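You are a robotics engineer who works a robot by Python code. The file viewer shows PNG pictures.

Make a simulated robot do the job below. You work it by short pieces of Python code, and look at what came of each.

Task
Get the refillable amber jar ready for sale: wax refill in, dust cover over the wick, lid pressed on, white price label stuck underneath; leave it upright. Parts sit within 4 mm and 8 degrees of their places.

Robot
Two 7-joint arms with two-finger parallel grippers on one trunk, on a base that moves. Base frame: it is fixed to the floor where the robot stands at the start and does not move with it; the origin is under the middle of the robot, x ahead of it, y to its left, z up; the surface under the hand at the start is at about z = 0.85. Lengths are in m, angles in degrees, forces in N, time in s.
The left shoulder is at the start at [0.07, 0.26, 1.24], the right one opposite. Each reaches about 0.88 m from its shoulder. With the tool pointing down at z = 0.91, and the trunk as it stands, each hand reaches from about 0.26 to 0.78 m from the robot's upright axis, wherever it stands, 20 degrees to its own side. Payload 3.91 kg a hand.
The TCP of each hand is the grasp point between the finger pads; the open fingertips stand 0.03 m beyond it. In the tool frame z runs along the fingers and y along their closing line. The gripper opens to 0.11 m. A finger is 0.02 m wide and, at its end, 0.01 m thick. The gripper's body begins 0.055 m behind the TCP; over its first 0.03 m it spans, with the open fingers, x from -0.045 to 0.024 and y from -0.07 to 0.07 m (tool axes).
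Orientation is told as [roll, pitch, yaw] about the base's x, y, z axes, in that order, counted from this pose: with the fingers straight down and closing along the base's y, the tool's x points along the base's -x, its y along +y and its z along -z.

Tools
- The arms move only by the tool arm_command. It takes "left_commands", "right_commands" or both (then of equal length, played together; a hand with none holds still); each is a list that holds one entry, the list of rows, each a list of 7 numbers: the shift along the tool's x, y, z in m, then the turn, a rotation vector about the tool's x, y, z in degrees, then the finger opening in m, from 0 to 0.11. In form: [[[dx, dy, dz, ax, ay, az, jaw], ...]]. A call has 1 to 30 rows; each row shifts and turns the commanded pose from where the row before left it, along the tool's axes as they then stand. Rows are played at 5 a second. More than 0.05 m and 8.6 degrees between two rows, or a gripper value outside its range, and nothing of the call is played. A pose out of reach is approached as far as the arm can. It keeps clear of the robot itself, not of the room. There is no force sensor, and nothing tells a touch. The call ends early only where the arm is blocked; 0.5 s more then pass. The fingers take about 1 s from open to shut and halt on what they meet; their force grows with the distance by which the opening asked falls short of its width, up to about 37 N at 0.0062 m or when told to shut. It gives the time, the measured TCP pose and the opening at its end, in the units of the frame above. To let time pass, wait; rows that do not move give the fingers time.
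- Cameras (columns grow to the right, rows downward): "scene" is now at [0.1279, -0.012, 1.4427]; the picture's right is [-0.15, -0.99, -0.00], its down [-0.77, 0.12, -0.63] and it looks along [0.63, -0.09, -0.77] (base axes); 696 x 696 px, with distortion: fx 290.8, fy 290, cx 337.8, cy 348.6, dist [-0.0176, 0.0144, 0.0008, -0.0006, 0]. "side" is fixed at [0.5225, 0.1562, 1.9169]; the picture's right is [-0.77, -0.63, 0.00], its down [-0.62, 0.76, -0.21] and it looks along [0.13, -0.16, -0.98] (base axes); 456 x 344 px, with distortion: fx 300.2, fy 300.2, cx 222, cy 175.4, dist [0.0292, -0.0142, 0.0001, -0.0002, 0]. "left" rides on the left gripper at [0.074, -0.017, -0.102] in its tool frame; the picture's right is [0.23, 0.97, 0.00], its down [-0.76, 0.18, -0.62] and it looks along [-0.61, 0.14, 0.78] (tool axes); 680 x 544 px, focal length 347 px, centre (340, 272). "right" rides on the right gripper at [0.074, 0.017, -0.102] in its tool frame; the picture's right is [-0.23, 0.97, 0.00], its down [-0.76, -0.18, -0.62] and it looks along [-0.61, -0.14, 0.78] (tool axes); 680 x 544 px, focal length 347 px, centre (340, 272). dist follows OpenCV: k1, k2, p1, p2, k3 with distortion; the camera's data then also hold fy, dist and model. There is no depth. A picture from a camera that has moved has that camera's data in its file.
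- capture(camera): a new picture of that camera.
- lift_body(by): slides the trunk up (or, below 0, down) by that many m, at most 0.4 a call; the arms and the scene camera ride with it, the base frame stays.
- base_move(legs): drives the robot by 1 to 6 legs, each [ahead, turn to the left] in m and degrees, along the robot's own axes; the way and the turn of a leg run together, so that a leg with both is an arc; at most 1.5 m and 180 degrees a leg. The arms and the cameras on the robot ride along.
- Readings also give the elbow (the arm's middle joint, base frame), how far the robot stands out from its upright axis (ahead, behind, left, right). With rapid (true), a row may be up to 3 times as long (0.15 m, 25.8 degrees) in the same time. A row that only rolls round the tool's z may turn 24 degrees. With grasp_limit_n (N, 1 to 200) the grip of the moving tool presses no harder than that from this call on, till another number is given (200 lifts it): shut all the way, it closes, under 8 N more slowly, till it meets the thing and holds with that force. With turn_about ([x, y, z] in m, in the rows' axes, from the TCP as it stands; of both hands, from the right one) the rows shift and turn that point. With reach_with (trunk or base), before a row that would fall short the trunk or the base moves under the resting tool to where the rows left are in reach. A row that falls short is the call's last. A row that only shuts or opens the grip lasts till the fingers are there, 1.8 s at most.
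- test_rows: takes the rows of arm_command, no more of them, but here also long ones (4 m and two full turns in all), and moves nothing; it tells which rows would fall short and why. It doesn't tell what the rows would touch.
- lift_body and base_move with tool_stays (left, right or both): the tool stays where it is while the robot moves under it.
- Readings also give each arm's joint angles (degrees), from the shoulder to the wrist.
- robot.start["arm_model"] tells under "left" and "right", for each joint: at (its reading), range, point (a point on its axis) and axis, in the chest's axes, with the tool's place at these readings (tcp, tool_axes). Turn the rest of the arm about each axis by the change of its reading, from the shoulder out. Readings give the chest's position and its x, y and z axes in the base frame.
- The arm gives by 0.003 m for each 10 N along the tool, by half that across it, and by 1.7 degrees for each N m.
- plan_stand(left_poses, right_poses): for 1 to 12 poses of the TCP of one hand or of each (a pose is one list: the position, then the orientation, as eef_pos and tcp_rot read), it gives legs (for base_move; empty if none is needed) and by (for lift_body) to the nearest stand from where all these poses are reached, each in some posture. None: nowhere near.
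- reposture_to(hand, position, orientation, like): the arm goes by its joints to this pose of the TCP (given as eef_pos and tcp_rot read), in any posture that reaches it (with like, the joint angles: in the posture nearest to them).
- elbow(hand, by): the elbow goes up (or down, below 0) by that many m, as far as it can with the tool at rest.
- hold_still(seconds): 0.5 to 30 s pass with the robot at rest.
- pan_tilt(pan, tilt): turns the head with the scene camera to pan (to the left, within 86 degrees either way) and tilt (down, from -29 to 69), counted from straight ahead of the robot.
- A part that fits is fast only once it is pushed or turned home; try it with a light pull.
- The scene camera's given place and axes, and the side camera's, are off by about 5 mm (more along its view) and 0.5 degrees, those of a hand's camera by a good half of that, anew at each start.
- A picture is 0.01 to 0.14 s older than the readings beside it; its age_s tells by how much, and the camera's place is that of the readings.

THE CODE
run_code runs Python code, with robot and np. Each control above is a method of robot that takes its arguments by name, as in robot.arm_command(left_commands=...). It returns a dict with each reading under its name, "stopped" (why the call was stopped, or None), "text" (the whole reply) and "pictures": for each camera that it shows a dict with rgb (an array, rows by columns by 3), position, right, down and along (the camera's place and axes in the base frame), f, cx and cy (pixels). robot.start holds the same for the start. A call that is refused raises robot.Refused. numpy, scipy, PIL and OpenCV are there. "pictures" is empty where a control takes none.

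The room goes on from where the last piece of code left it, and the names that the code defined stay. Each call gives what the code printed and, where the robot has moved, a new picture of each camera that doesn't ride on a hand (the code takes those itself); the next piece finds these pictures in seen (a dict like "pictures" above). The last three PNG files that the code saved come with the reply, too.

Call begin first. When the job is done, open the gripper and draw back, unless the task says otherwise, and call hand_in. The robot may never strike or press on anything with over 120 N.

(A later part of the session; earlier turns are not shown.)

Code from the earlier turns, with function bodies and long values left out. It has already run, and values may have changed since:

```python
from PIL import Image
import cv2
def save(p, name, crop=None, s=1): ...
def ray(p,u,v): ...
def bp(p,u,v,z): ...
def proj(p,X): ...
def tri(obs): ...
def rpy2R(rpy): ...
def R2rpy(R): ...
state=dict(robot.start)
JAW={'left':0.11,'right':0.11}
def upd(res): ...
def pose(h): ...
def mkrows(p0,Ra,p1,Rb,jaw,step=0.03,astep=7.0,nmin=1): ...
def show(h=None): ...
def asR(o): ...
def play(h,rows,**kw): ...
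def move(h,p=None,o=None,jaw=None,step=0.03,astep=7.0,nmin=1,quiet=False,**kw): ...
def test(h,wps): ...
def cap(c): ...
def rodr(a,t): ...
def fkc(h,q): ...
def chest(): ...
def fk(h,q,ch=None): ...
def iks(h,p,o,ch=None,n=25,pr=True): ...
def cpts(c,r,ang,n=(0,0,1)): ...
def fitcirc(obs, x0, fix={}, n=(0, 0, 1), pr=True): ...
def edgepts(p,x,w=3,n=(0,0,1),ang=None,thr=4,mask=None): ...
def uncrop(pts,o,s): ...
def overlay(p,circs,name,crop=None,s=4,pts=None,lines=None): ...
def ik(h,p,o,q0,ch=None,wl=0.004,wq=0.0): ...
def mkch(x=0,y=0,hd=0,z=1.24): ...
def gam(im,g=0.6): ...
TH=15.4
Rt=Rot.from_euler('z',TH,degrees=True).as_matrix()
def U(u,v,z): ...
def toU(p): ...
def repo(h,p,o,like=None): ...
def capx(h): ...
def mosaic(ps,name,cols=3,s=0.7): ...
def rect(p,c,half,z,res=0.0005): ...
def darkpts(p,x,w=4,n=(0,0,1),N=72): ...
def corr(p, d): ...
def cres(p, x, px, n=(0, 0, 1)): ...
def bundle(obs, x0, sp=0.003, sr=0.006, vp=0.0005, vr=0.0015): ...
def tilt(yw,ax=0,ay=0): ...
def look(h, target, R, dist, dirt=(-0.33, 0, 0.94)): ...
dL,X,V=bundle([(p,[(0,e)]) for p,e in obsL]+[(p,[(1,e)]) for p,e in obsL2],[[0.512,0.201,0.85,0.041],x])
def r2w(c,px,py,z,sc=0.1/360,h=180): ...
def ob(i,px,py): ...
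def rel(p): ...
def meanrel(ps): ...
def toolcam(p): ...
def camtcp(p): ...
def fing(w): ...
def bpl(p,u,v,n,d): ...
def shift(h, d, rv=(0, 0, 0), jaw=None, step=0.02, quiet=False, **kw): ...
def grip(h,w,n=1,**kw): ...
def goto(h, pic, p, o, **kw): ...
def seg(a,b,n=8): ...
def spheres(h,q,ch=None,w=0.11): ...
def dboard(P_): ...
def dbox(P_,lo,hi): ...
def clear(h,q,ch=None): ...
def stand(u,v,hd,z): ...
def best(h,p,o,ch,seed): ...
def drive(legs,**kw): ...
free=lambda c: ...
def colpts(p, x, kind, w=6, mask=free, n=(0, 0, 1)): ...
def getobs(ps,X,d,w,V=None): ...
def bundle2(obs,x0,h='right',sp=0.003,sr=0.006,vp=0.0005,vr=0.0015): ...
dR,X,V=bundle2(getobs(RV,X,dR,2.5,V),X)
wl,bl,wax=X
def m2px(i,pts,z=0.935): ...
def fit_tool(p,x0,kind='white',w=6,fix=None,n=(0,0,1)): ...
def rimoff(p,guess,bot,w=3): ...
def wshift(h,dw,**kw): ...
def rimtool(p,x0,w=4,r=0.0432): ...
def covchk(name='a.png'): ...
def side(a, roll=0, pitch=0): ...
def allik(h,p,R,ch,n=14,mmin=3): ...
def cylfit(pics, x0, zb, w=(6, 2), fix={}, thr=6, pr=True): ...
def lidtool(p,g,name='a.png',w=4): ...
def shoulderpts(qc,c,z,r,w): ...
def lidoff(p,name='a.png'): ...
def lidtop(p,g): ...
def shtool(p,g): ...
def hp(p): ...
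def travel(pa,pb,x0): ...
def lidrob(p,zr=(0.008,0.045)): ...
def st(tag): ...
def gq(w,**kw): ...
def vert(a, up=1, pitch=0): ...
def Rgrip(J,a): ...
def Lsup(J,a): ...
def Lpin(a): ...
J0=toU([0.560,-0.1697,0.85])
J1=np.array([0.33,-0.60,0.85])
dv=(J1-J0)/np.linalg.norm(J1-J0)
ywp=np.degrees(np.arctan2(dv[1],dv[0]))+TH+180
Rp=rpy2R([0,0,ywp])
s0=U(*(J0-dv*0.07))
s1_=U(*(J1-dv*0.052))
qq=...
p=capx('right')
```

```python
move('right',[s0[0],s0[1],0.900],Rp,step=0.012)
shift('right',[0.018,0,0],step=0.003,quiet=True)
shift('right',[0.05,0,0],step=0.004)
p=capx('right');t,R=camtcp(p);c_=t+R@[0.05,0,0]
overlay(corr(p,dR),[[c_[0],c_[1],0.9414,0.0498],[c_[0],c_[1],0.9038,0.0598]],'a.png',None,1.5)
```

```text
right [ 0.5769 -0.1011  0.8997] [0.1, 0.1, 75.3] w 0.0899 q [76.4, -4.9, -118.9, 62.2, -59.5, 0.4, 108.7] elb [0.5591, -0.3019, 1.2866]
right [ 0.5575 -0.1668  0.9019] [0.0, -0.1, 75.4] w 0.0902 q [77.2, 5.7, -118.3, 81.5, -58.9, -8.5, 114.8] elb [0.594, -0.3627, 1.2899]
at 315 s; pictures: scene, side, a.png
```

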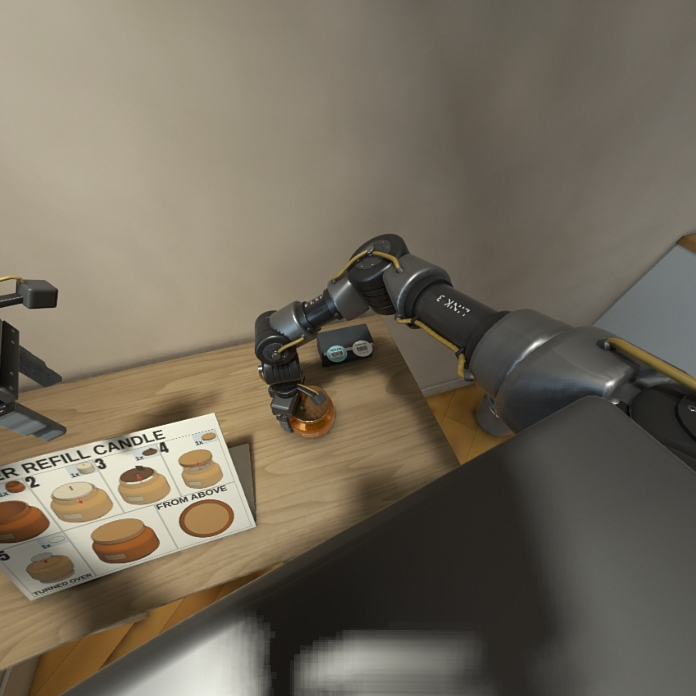

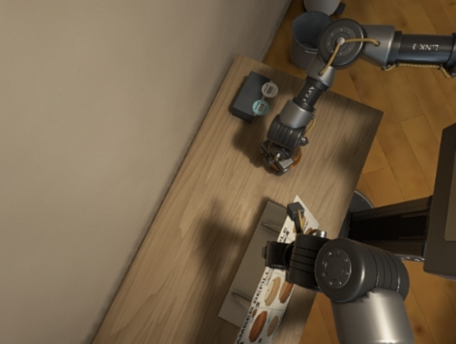

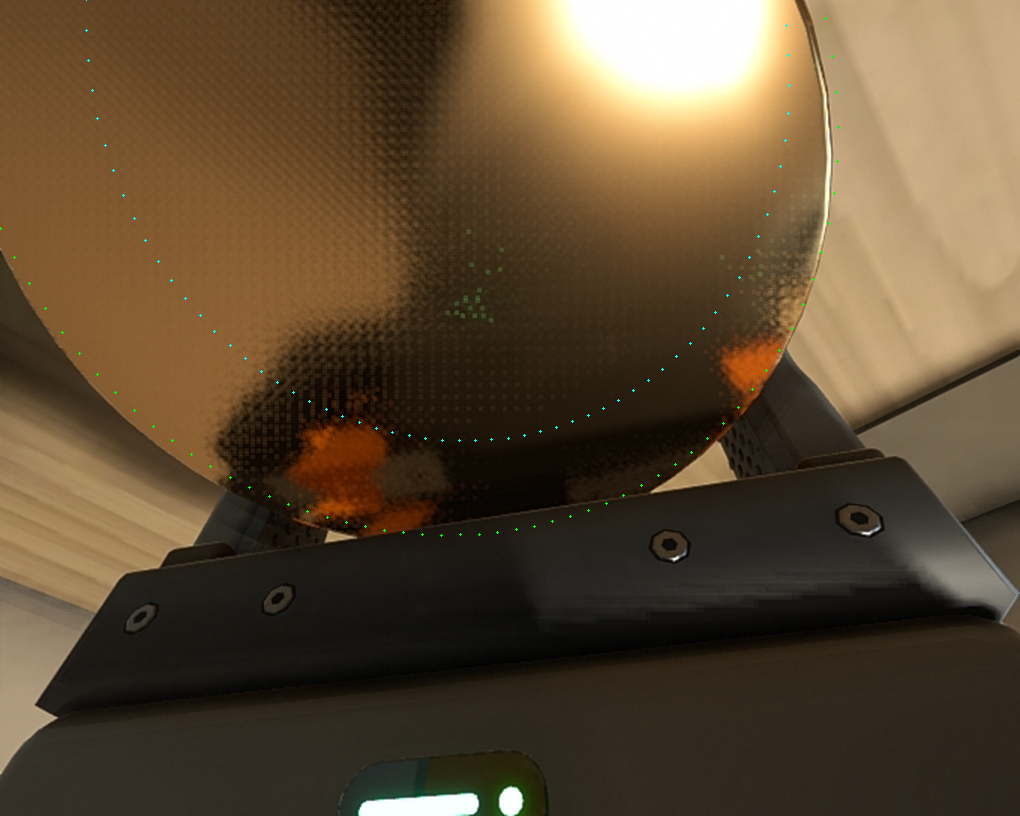

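```python
J1=J0+dv*((-0.585-J0[1])/dv[1]);s1_=U(*(J1-dv*0.049));print(J1)
move('right',[s1_[0],s1_[1],0.900],Rp,step=0.009)
shift('right',[-0.01,0,0],step=0.005,quiet=True)
shift('right',[0,0,-0.10],step=0.02,quiet=True)
Rq=rpy2R([0,0,105.4])
move('right',U(J1[0],-0.635,1.02),Rq)
p=capx('right');EV=[p];c_=U(*J1)
overlay(corr(p,dR),[[c_[0],c_[1],0.9414,0.0498],[c_[0],c_[1],0.9038,0.0598]],'a.png',None,1.7,lines=[[U(0.18,-0.66,0.85),U(0.5,-0.66,0.85)]])
```

```text
[ 0.3386 -0.585   0.85  ]
right [ 0.4942 -0.4252  0.8993] [0.0, -0.1, 75.4] w 0.0902 q [72.6, 42.4, -123.9, 120.7, -54.1, -33.2, 109.3] elb [0.6035, -0.606, 1.2843]
right [ 0.4956 -0.5232  1.0179] [-0.1, -0.1, 105.8] w 0.09 q [91.7, 65.3, -124.5, 141.0, -67.1, -24.7, 78.0] elb [0.5516, -0.7355, 1.3758]
at 326 s; pictures: scene, side, a.png
```

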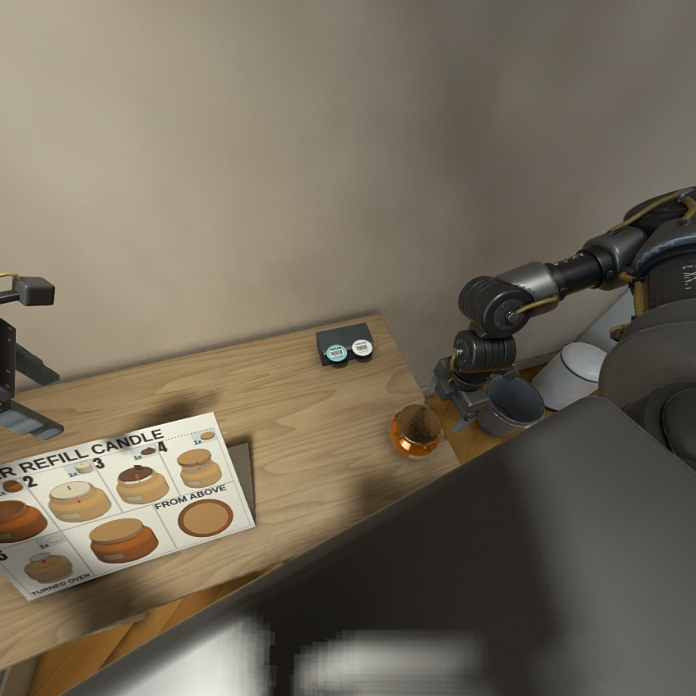

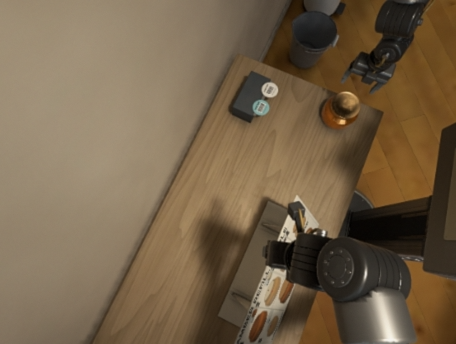

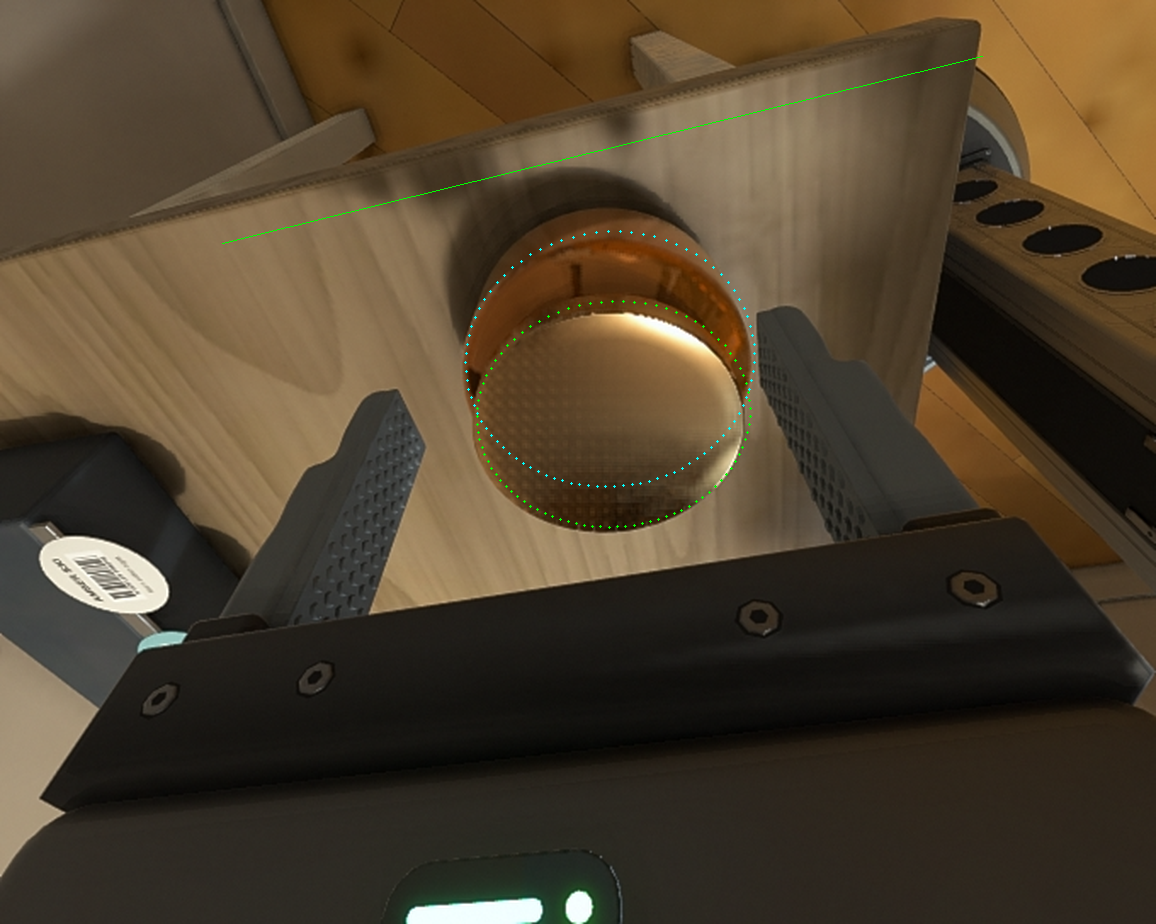

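```python
Rq=rpy2R([0,0,105.4+180])
test('right',[(U(J1[0]+0.04,-0.63,1.04),[0,0,195]),(U(J1[0]+0.02,-0.67,1.03),Rq)])
move('right',U(J1[0]+0.04,-0.63,1.04),[0,0,195],astep=8,quiet=True);EV.append(capx('right'))
move('right',U(J1[0]+0.02,-0.67,1.03),Rq,astep=8);EV.append(capx('right'))
def rectU(p,u,v,half,z,res=0.0004):
    n=int(2*half/res);g=(np.arange(n)-n/2+0.5)*res
    X=np.stack([np.repeat(u-g,n),np.tile(v-g,n),np.full(n*n,z)],1)@Rt.T
    q=proj(p,X).astype(np.float32).reshape(n,n,2)
    return cv2.remap(p['rgb'],q[...,0],q[...,1],cv2.INTER_CUBIC)
ims=[np.array(gam(Image.fromarray(rectU(corr(p,dR),0.34,-0.68,0.095,0.85)),0.7)) for p in EV]
for im in ims: im[::8,im.shape[1]//2]=(0,255,0)
mosaic(ims,'a.png',3,1.0);print(ims[0].shape)
```

```text
every row is in reach
right [ 0.5241 -0.5505  1.0287] [-0.2, -0.1, -74.9] w 0.09 q [96.0, 72.5, -122.5, 137.0, -69.9, -17.9, -110.9] elb [0.5211, -0.7674, 1.3804]
(475, 475, 3)
at 332 s; pictures: scene, side, a.png
```

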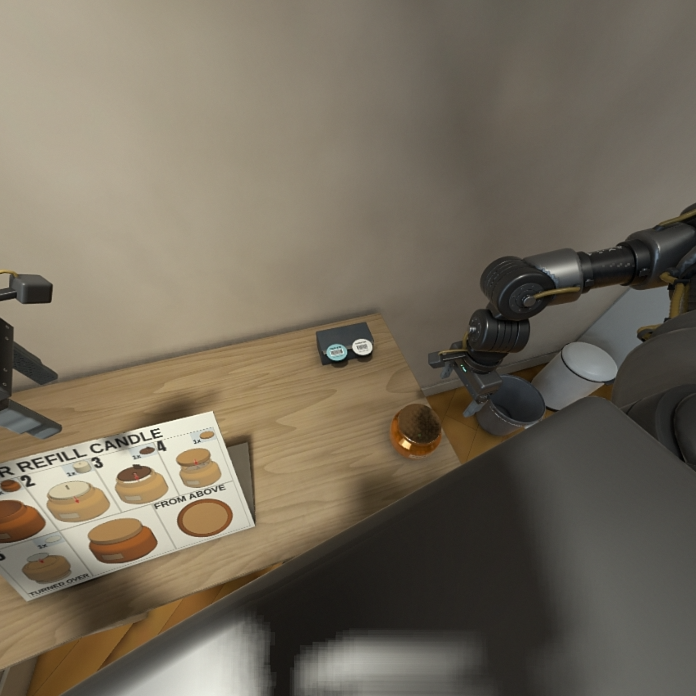

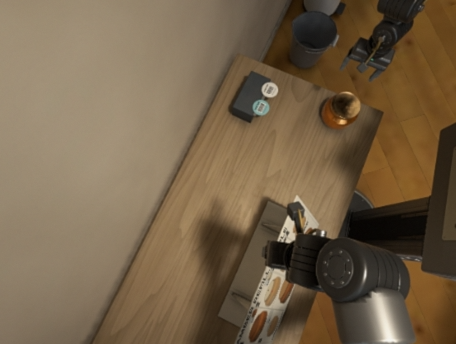

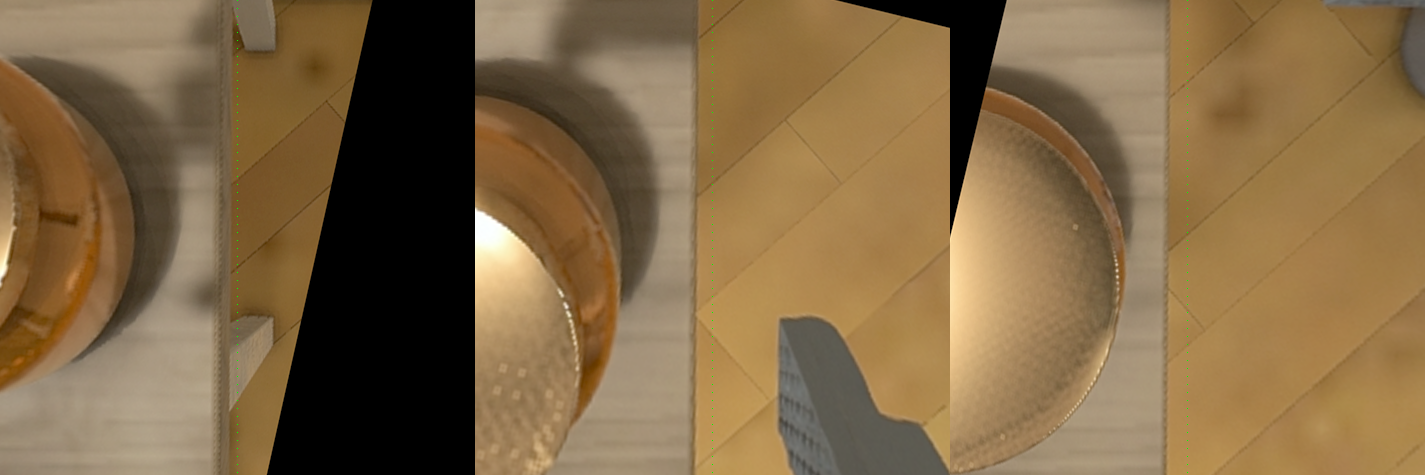

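```python
VE=-0.672
l=cylfit([corr(p,dR) for p in EV[:2]],np.r_[U(J1[0],J1[1]+0.003,0.9414),0.0498],None,fix={2:0,3:0});print(toU(l[:3]))
move('right',U(0.45,-0.6,1.1),[0,0,190],astep=8,quiet=True)
move('right',U(0.50,-0.52,1.22),[0,0,105],astep=8)
x,y,hd=state['robot x, y, heading'];b=toU([x,y,0]);d=np.array([-0.12,-0.62])-b[:2];ang=np.degrees(np.arctan2(-d[1],-d[0]));print(ang,np.linalg.norm(d))
drive([[0,ang-(hd-TH)]])
drive([[-np.linalg.norm(d),0]])
drive([[0,-(state['robot x, y, heading'][2]-TH)]])
upd(robot.pan_tilt(pan=0,tilt=50));show()
```

```text
cyl [ 0.4835 -0.4706  0.9414  0.0498] 0.87 83
[ 0.3411 -0.5821  0.9414]
right [ 0.6184 -0.3686  1.2205] [-0.3, 0.0, 105.0] w 0.09 q [122.9, 40.5, -118.4, 121.1, -72.3, 17.6, 85.6] elb [0.5865, -0.6009, 1.5398]
68.46188121932565 0.3408600261243878
stopped None base [ 0.001  -0.3025  0.    ] 69.8 chest z 1.3879
stopped stopped in leg 1: the robot was blocked (the scanner: something stands in the base's way); the commanded pose is now the measured one base [-0.0445 -0.4226  0.    ] 69.8 chest z 1.3882
stopped stopped in leg 1: the robot was blocked (the scanner: something stands in the base's way); the commanded pose is now the measured one base [-0.0445 -0.4226  0.    ] 69.3 chest z 1.3882
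left [-0.1119  0.0382  1.2709] [-0.1, 0.2, -177.1] w 0.0801 q [129.4, 32.9, -115.2, 123.5, -69.7, 25.5, -83.8] elb [-0.3352, -0.0459, 1.5887]
right [0.402  0.0066 1.2209] [-0.3, -0.2, 166.3] w 0.09 q [122.8, 40.6, -118.3, 121.1, -72.3, 17.6, 85.4] elb [0.588, -0.1354, 1.5408]
at 351 s; pictures: scene, side
```

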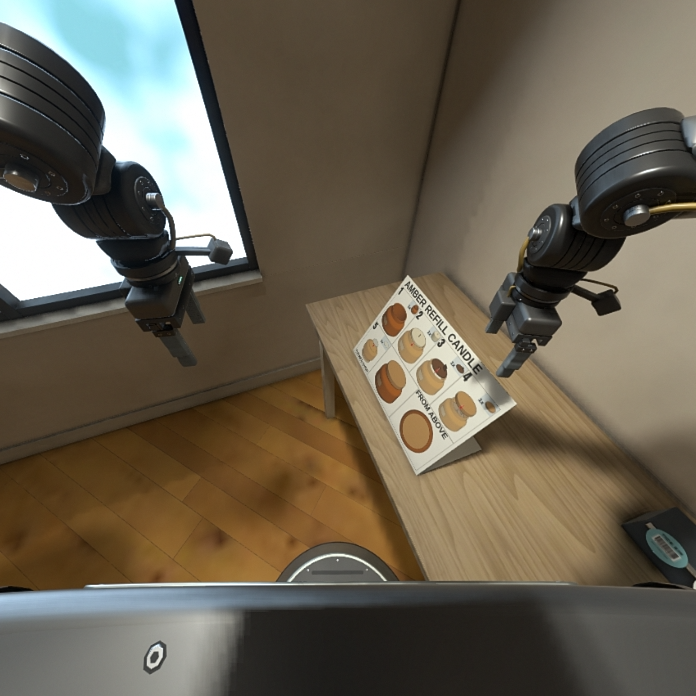

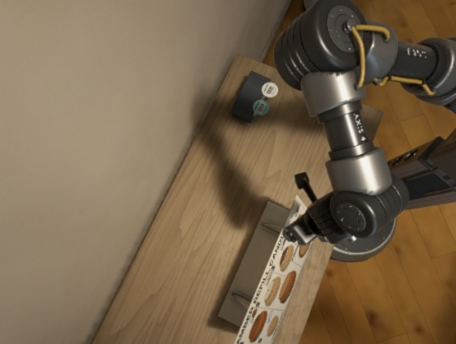

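```python
q0=corr(EV[0],dR)
for px in [(630,37),(660,30),(632,75)]: print(toU(bp(q0,px[0]/1.7,px[1]/1.7,0)))
print(state['stands out'])
save(np.array(gam(Image.fromarray(seen['side']['rgb']),0.7)),'a.png',(280,60,456,300),4)
Ds=seen['side']
for px in [(335,255),(360,261),(385,252),(393,230)]: print([toU(bp(Ds,*px,z)).round(3) for z in (0.1,0.25)])
for f in (lambda: robot.plan_stand(right_poses=[[float(v) for v in np.r_[Rgrip((0.34,-0.654,0.896),10)[0],R2rpy(vert(10,1))]]],left_poses=[[float(v) for v in np.r_[Lpin(-15)[0],R2rpy(vert(-15,1))]]]),):
    r_=f();print({k:v for k,v in r_.items() if k in('legs','by','text')})
```

```text
[ 0.2619 -0.6451  0.    ]
[ 0.2156 -0.6437  0.    ]
[ 0.2668 -0.5959  0.    ]
[0.519, 0.284, 0.518, 0.563]
[array([-0.091, -0.178,  0.1  ]), array([-0.039, -0.162,  0.25 ])]
[array([-0.234, -0.205,  0.1  ]), array([-0.169, -0.187,  0.25 ])]
[array([-0.349, -0.312,  0.1  ]), array([-0.276, -0.285,  0.25 ])]
[array([-0.355, -0.452,  0.1  ]), array([-0.28 , -0.414,  0.25 ])]
{'text': 'legs: [[0.0, -90.0]]\nby: -0.1', 'legs': [[0.0, -90.0]], 'by': -0.1}
at 351 s; pictures: scene, side, a.png
```

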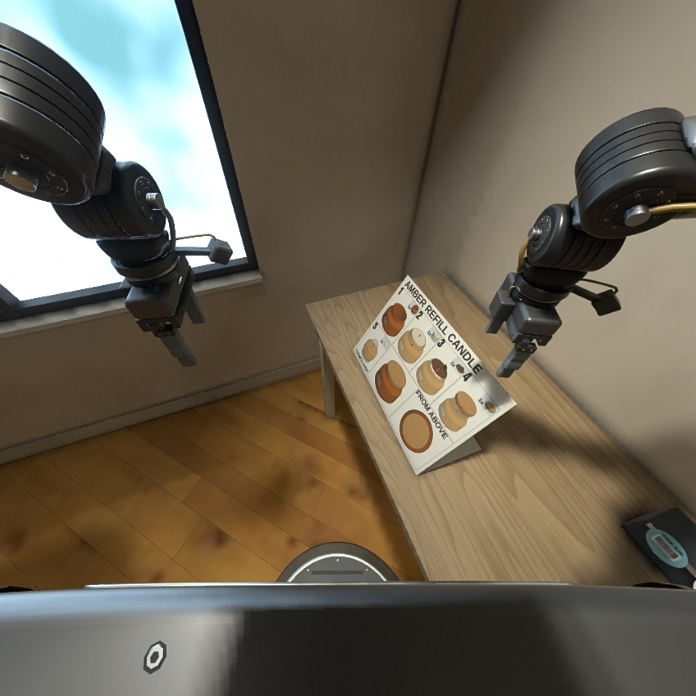

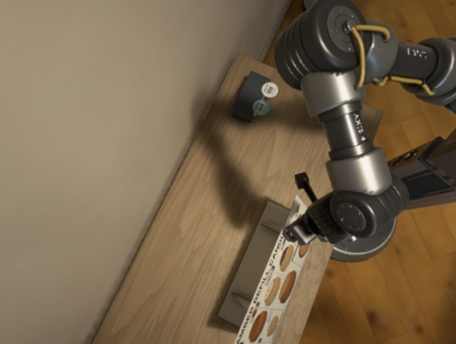

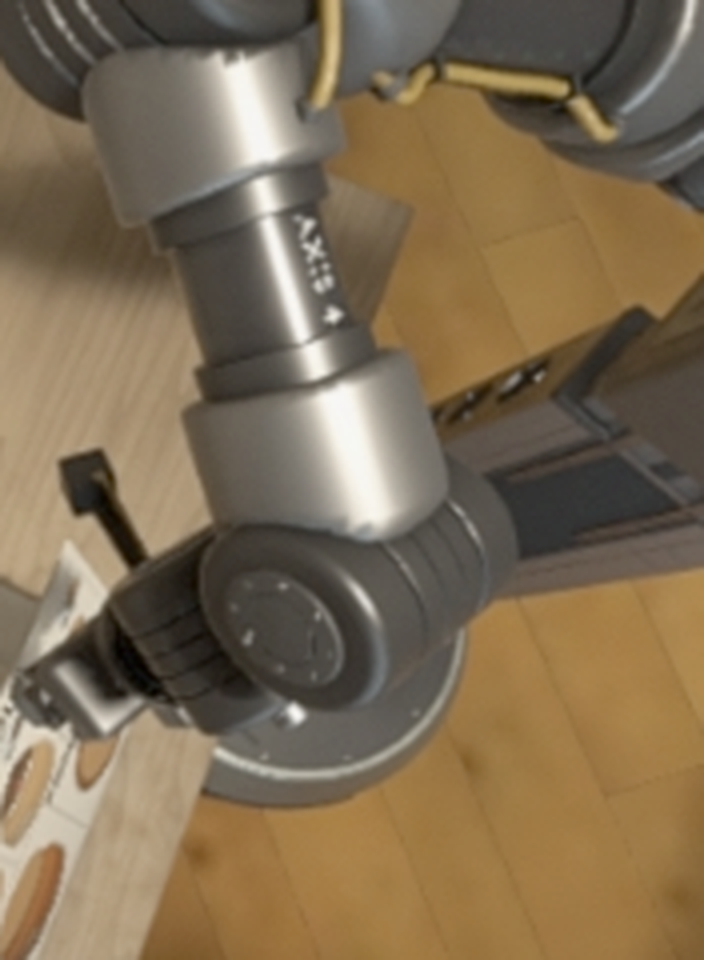

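```python
def basenow():
    x,y,hd=state['robot x, y, heading'];return toU([x,y,0])[:2],hd-TH
def turnto(a):
    return drive([[0,((a-basenow()[1]+180)%360)-180]])
def goxy(u,v,rev=False):
    b,_=basenow();d=np.array([u,v])-b;a=np.degrees(np.arctan2(*( -d if rev else d)[::-1]))
    r_=turnto(a)
    if r_['stopped']: return r_
    return drive([[(-1 if rev else 1)*np.linalg.norm(d),0]])
r_=drive([[0.11,0]])
if not r_['stopped']: r_=goxy(-0.20,-0.46,True)
if not r_['stopped']: r_=goxy(-0.22,-0.62,True)
if not r_['stopped']: r_=turnto(0)
if not r_['stopped']: r_=drive([[-0.13-basenow()[0][0],0]])
show()
```

```text
stopped None base [-0.006  -0.3228  0.    ] 69.1 chest z 1.3879
stopped None base [-0.0029 -0.3258  0.    ] 34.800000000000004 chest z 1.3882
stopped None base [-0.1968 -0.4536  0.    ] 34.6 chest z 1.3881
stopped None base [-0.1957 -0.4566  0.    ] 81.8 chest z 1.3887
stopped None base [-0.219  -0.6222  0.    ] 81.89999999999999 chest z 1.3864
stopped None base [-0.2212 -0.6185  0.    ] -0.3000000000000007 chest z 1.3875
stopped None base [-0.1264 -0.625   0.    ] -0.40000000000000036 chest z 1.3883
left [ 0.4136 -0.3     1.2682] [0.0, 0.3, 113.3] w 0.0801 q [129.2, 33.0, -115.1, 123.6, -69.8, 25.5, -83.8] elb [0.252, -0.1225, 1.5905]
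right [ 0.5635 -0.7898  1.2182] [-0.1, 0.0, 96.9] w 0.09 q [122.6, 40.6, -118.1, 120.9, -72.5, 17.6, 85.3] elb [0.496, -1.0166, 1.5407]
at 368 s; pictures: scene, side
```

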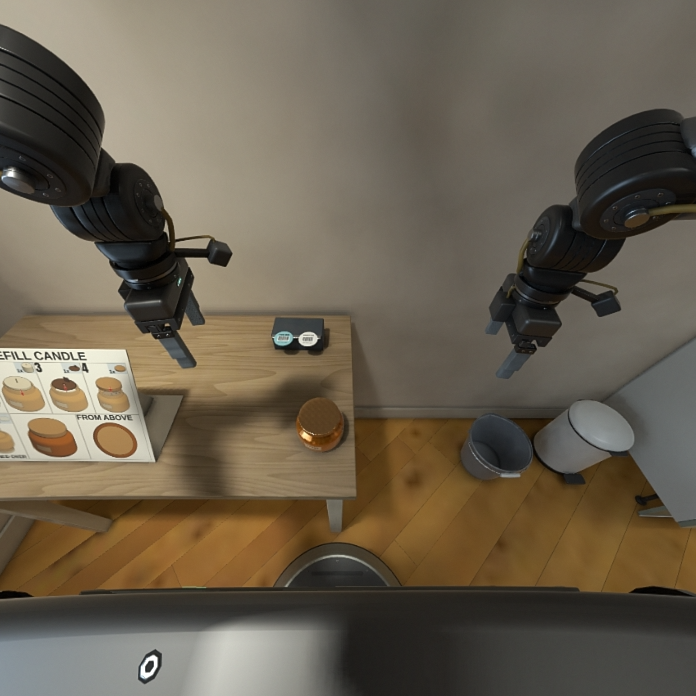

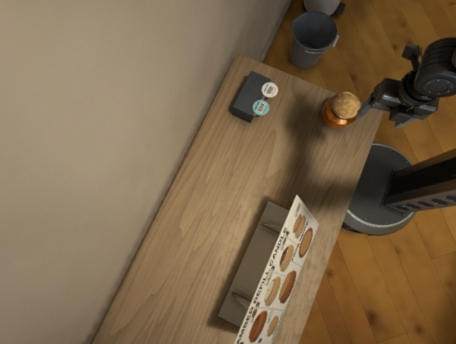

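```python
RR=vert(10,1);pp=U(0.28,-0.86,1.02)
q,e,m=ik('right',pp,RR,[10,25,-56,90,42,0,105]);print(q.round(),e,m)
res=repo('right',pp,RR,q)
grip('right',0.11)
```

```text
[-19.  33. -41. 121.  39.  -2. 102.] 1.1841739263857132e-05 23.463095461402233
right [ 0.4976 -0.755   1.0198] [90.0, 0.2, -64.3] w 0.09 q [-18.4, 33.0, -40.4, 120.2, 38.2, -2.3, 102.3] elb [0.1518, -1.0722, 1.0711]
right [ 0.4977 -0.7549  1.0196] [90.0, 0.1, -64.3] w 0.11 q [-18.4, 33.0, -40.4, 120.1, 38.2, -2.3, 102.3] elb [0.1518, -1.0722, 1.0711]
at 374 s; pictures: scene, side
```

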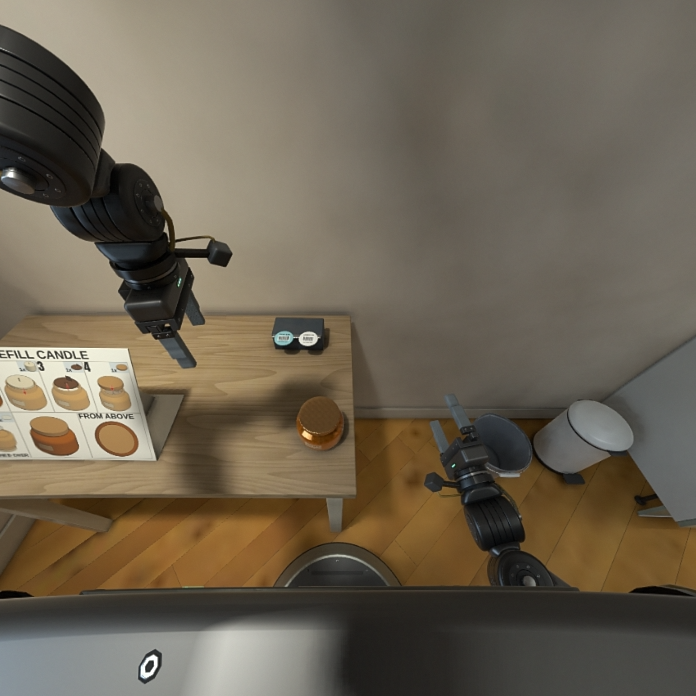

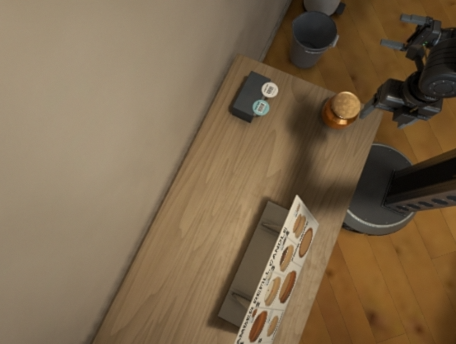

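```python
Rq=rpy2R([0,0,105.4]);JAW['left']=0.09
test('left',[(U(0.341,-0.60,1.05),Rq),(U(0.341,-0.512,1.0),Rq),(U(0.341,-0.512,0.9),Rq),(U(0.341,-0.605,0.9),Rq)])
move('left',U(0.341,-0.595,1.05),Rq)
p=capx('left');qc=corr(p,dL)
l=cylfit([qc],np.r_[U(0.3411,-0.5821,0.9414),0.0498],None,w=(4,2),fix={2:0,3:0});print(toU(l[:3]))
overlay(qc,[l,[l[0],l[1],0.9038,0.0598]],'a.png',(150,0,550,330),3,lines=[[U(0.18,VE,0.85),U(0.5,VE,0.85)]])
```

```text
every row is in reach
left [ 0.485  -0.4846  1.0479] [0.0, -0.1, 105.5] w 0.0904 q [98.6, 0.4, -119.2, 98.9, -60.1, 4.2, -82.2] elb [0.4125, -0.2913, 1.4279]
cyl [ 0.4821 -0.473   0.9414  0.0498] 0.55 48
[ 0.3392 -0.584   0.9414]
at 377 s; pictures: scene, side, a.png
```

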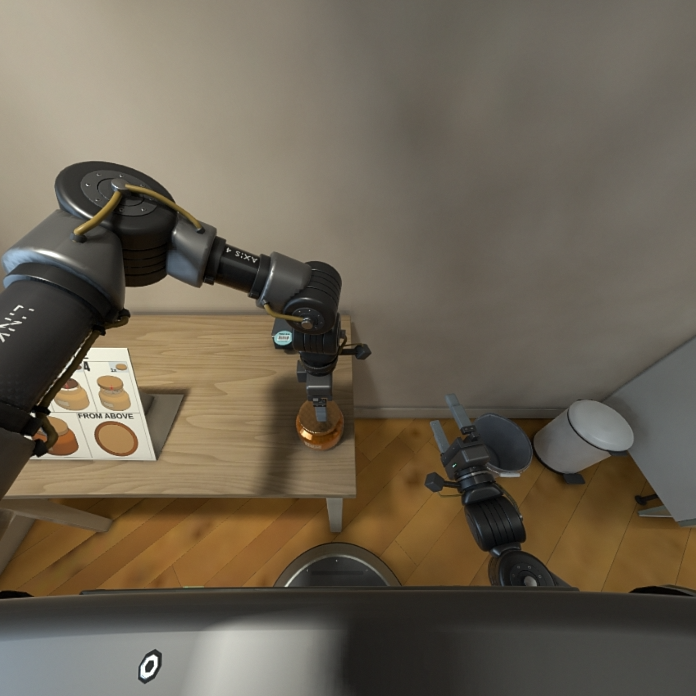

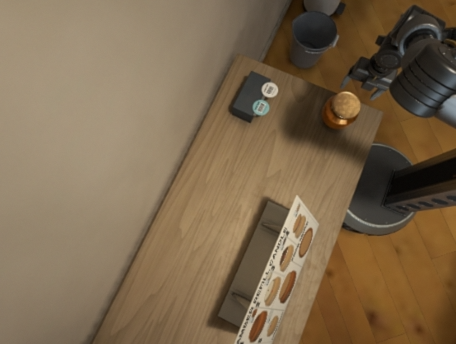

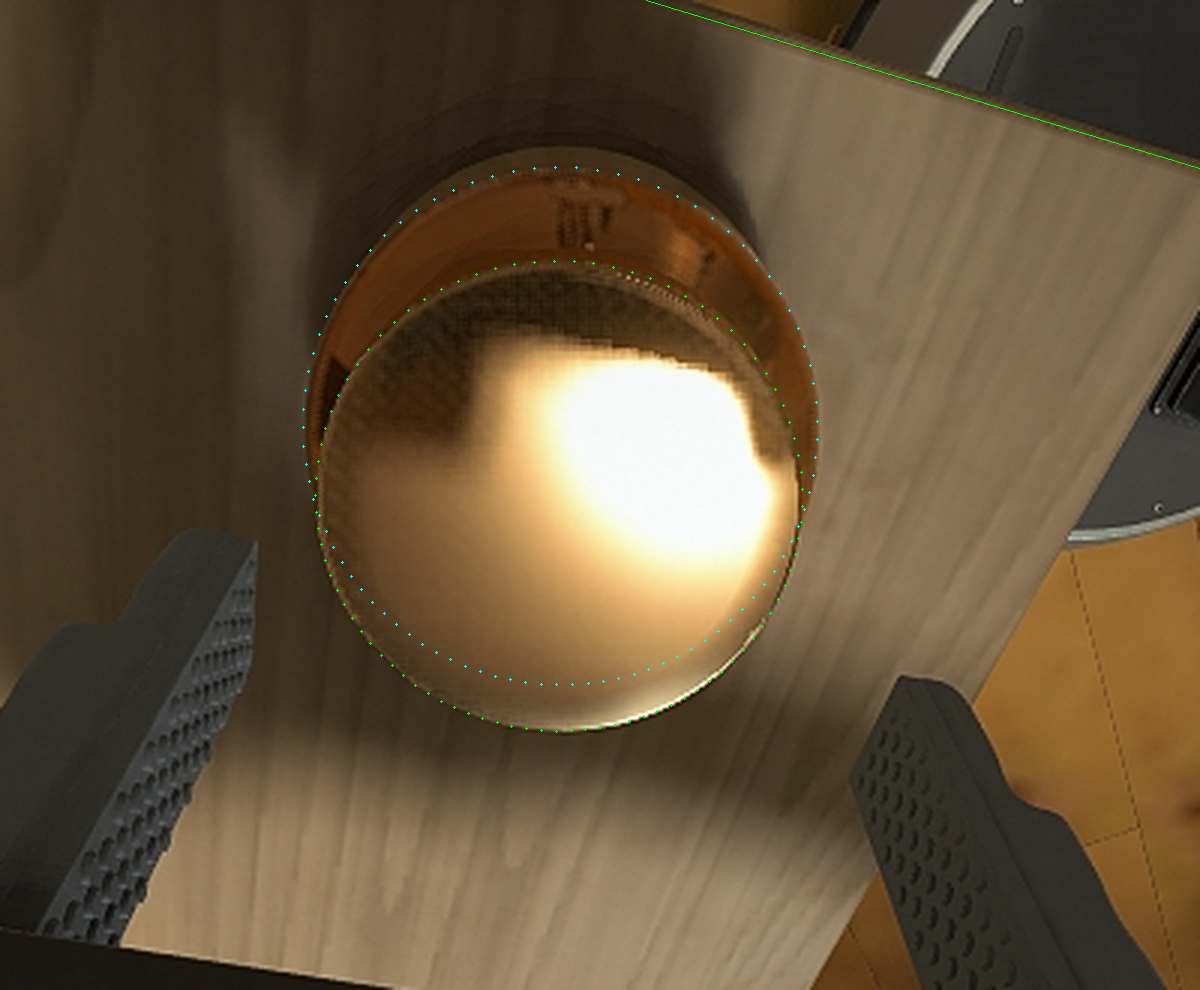

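```python
move('left',U(0.340,-0.515,1.0),Rq,quiet=True)
move('left',U(0.340,-0.515,0.900),Rq,step=0.015)
p=capx('left');t=toU(camtcp(p)[0]);print(t)
shift('left',[t[1]+0.597,0,0],step=0.004)
p=capx('left');print(toU(camtcp(p)[0]))
move('right',U(0.24,-0.80,0.896),RR,step=0.02)
p=capx('right');qc=corr(p,dR);c_=U(0.34,-0.645,0)
def jarc(c_,z0=0.85): return [[c_[0],c_[1],z0+0.0914,0.0498],[c_[0],c_[1],z0+0.0538,0.0598],[c_[0],c_[1],z0,0.046]]
overlay(qc,jarc(c_),'a.png',None,1.8,lines=[[U(0.2,VE,0.85),U(0.7,VE,0.85)]])
```

```text
left [ 0.4643 -0.4046  0.8979] [0.1, -0.2, 105.5] w 0.0904 q [79.7, 9.5, -124.0, 89.2, -54.2, -9.7, -99.9] elb [0.3883, -0.2344, 1.3033]
[ 0.3409 -0.5148  0.8984]
left [ 0.4864 -0.485   0.8997] [0.1, -0.3, 105.5] w 0.0901 q [78.0, -1.9, -121.6, 79.6, -57.5, -6.4, -96.7] elb [0.4082, -0.3067, 1.2933]
[ 0.3403 -0.597   0.8999]
right [ 0.4425 -0.7083  0.8961] [90.2, 0.1, -64.8] w 0.11 q [-19.5, 19.2, -44.1, 94.4, 39.7, 18.4, 104.0] elb [0.1063, -0.9936, 1.0387]
at 388 s; pictures: scene, side, a.png
```

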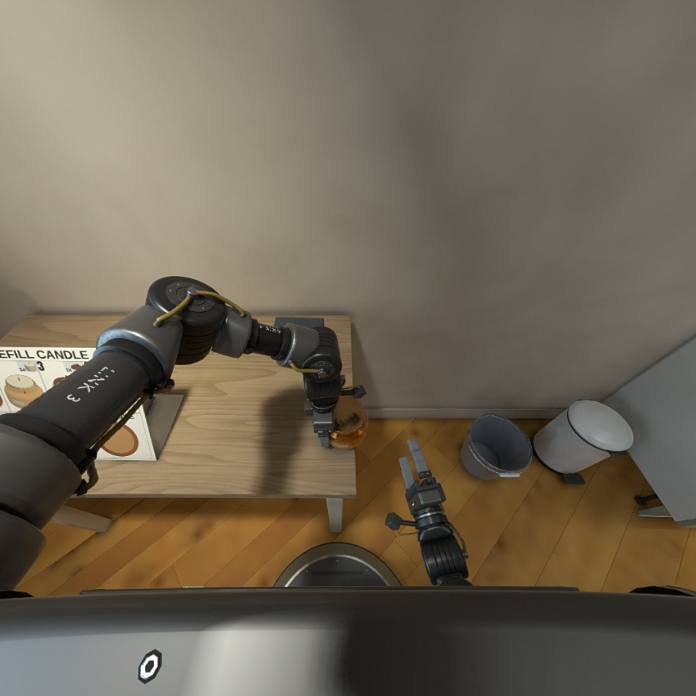

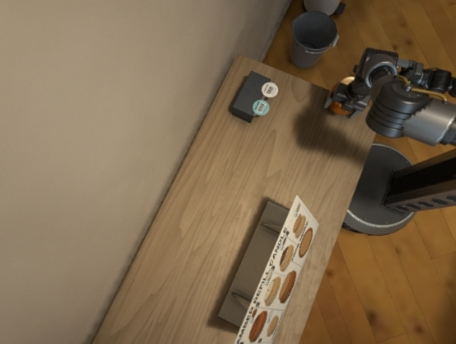

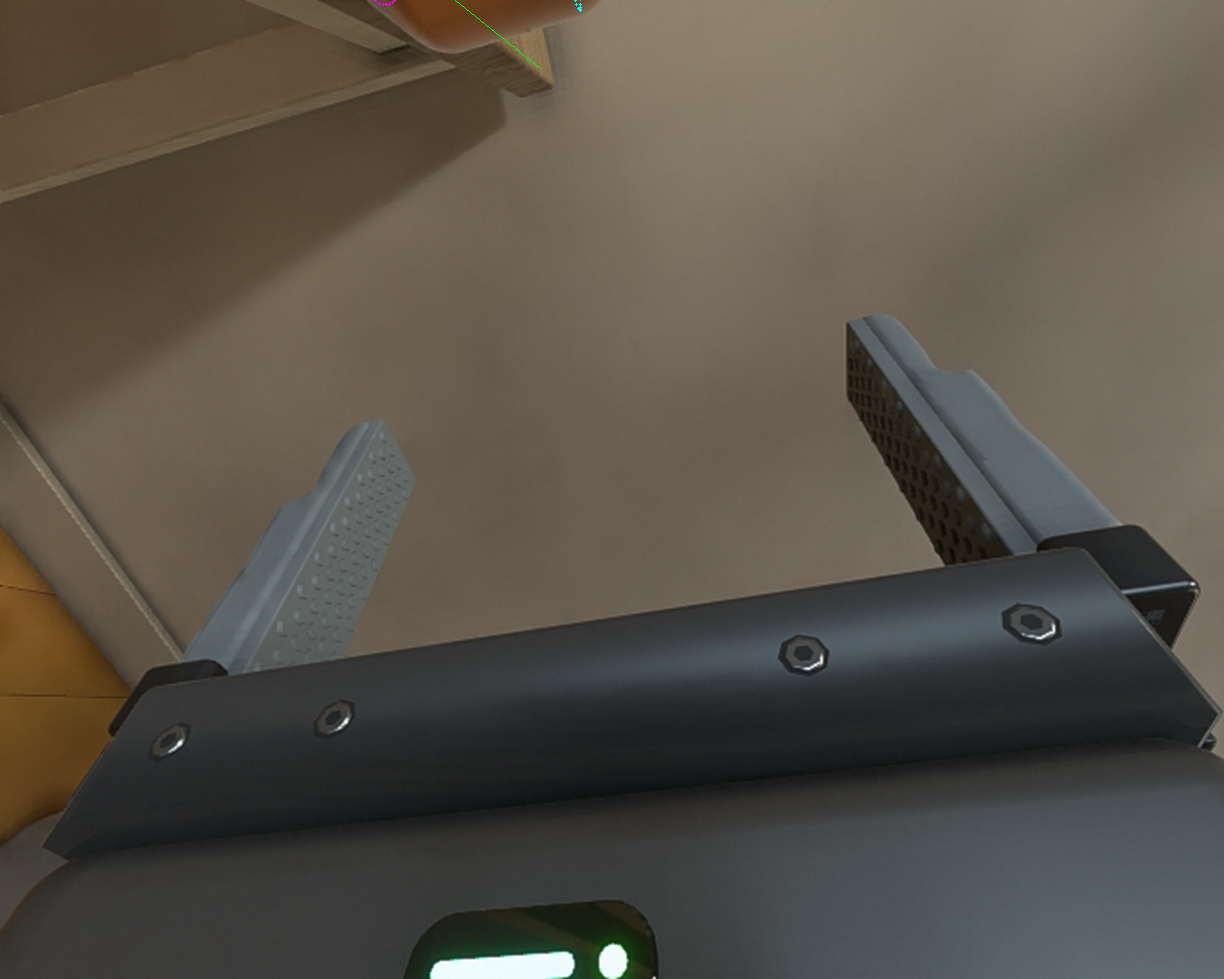

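```python
Rv=vert(50,1)
test('right',[(U(0.28,-0.755,0.896),Rv),(U(0.29,-0.755,0.79),vert(55,1,15))])
move('right',U(0.28,-0.755,0.896),Rv,step=0.02)
p=capx('right');SV=[p];qc=corr(p,dR);qc['rgb']=np.array(gam(Image.fromarray(qc['rgb']),0.7))
overlay(qc,jarc(c_),'a.png',(170,30,520,330),3.5,lines=[[U(0.2,VE,0.85),U(0.7,VE,0.85)]])
move('right',U(0.29,-0.755,0.80),vert(55,1,15),step=0.02)
p=capx('right');SV.append(p);qc=corr(p,dR);qc['rgb']=np.array(gam(Image.fromarray(qc['rgb']),0.6))
overlay(qc,jarc(c_),'b.png',(220,0,570,300),3.5,lines=[[U(0.2,VE,0.85),U(0.7,VE,0.85)]])
```

```text
every row is in reach
right [ 0.4716 -0.6536  0.8946] [89.8, 0.0, -24.8] w 0.11 q [0.7, 34.1, -53.5, 88.1, 8.6, 26.9, 114.1] elb [0.2528, -1.0449, 1.0614]
right [ 0.481  -0.65    0.8014] [105.2, 0.0, -19.4] w 0.11 q [12.7, 11.6, -52.9, 28.6, 5.2, 78.4, 112.6] elb [0.2893, -0.894, 1.0258]
at 391 s; pictures: scene, side, a.png, b.png
```

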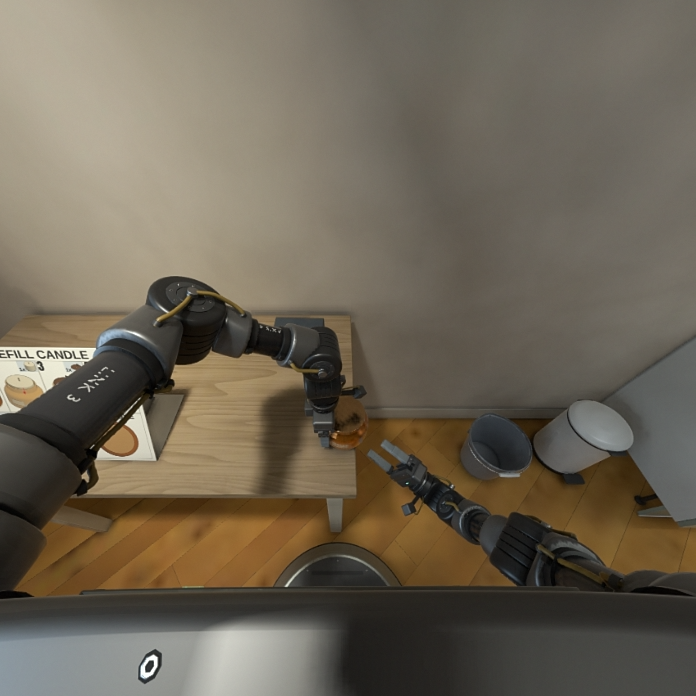

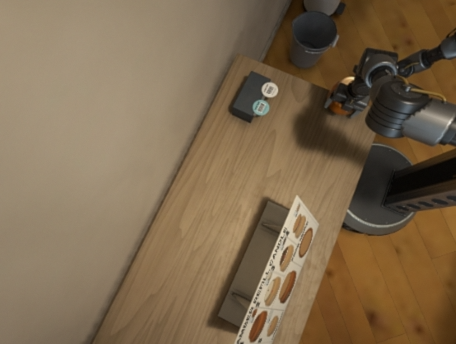

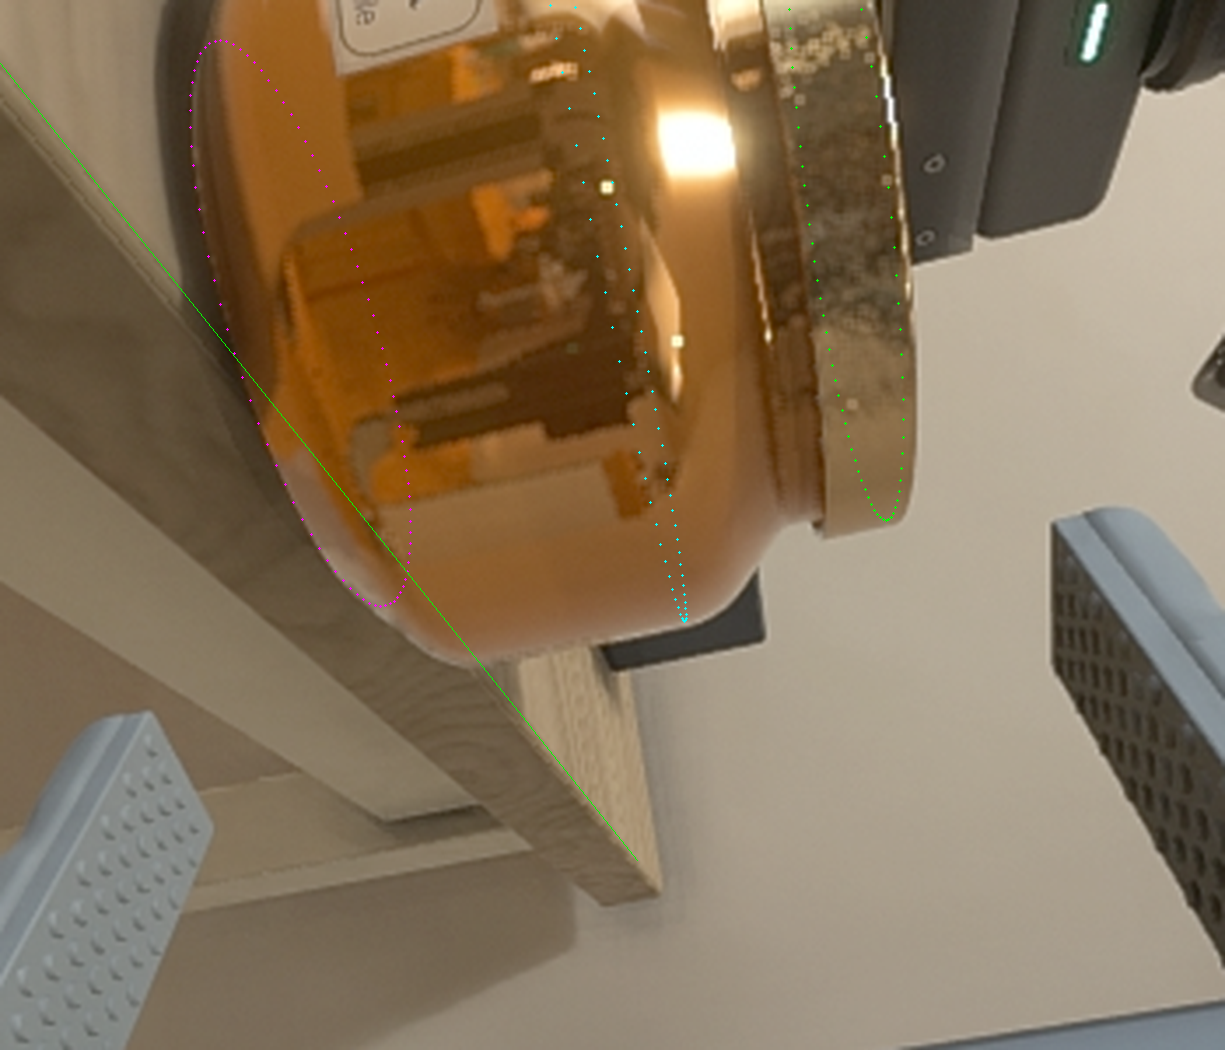

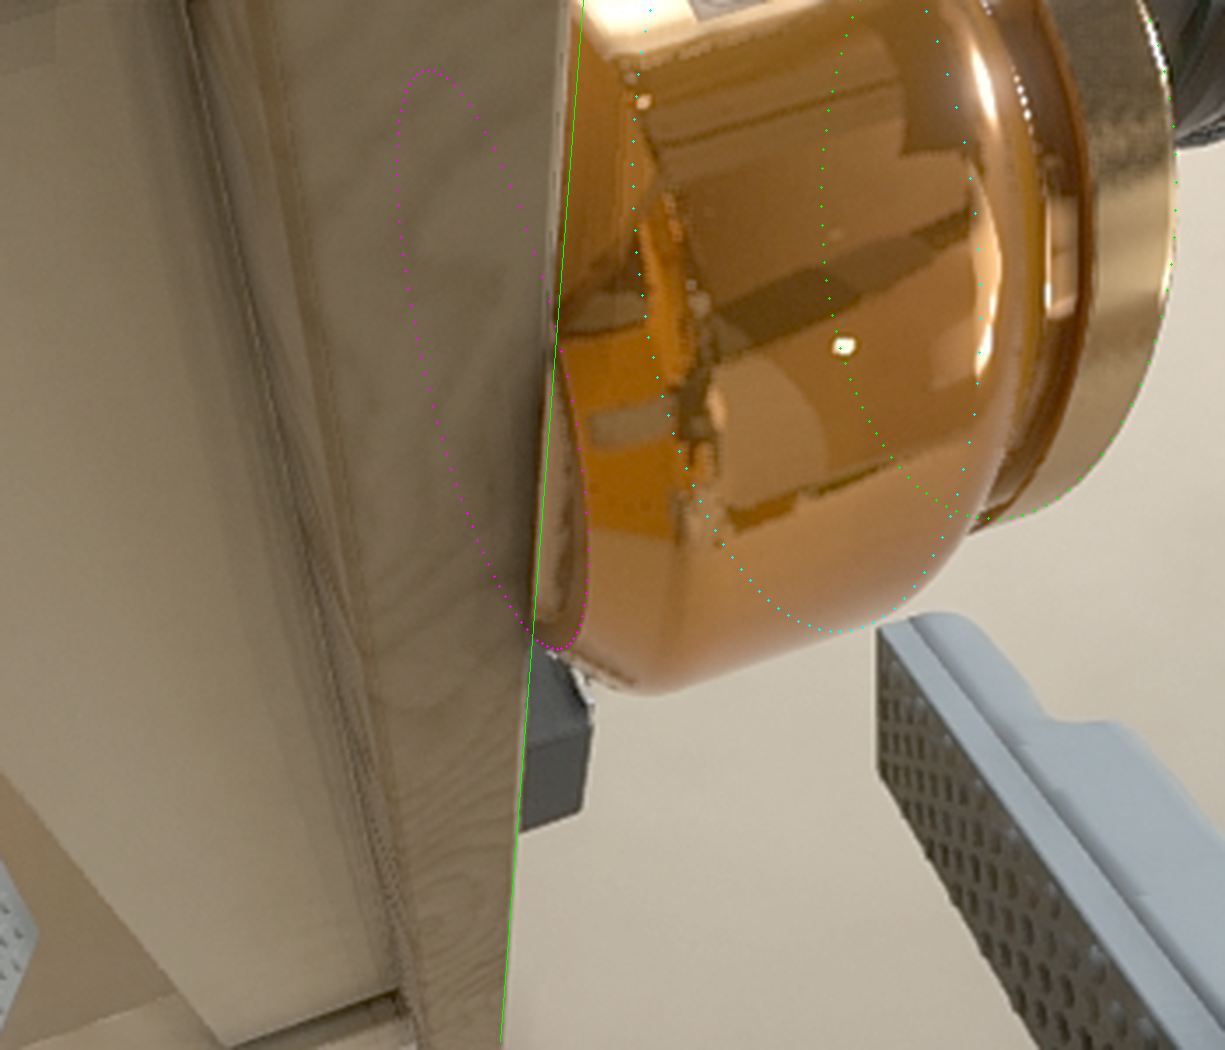

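```python
move('right',U(0.26,-0.80,0.897),vert(30,1),step=0.02,quiet=True)
shift('left',[0.008,0,0],step=0.002)
shift('left',[-0.012,0,0],step=0.004,quiet=True)
shift('left',[0,0,-0.10],step=0.02,quiet=True)
move('left',U(0.34,-0.65,1.04),Rq)
p=capx('left');qc=corr(p,dL)
l=cylfit([qc],np.r_[U(0.340,-0.653,0.9425),0.0498],None,w=(4,2),fix={2:0,3:0});JU=toU(l[:3]);print(JU)
overlay(qc,[l,[l[0],l[1],0.9038,0.0598]],'a.png',(150,0,550,330),3,lines=[[U(0.18,VE,0.85),U(0.5,VE,0.85)]])
```

```text
left [ 0.4893 -0.4914  0.9004] [0.0, -0.2, 105.4] w 0.09 q [78.0, -2.9, -121.4, 78.7, -57.8, -6.1, -96.5] elb [0.4073, -0.314, 1.2921]
left [ 0.5023 -0.5375  1.0415] [0.1, 0.1, 105.5] w 0.0899 q [92.1, -5.8, -110.9, 87.9, -68.9, 2.9, -85.9] elb [0.4208, -0.3316, 1.391]
cyl [ 0.5036 -0.5385  0.9425  0.0498] 0.63 43
[ 0.3425 -0.6529  0.9425]
at 398 s; pictures: scene, side, a.png
```

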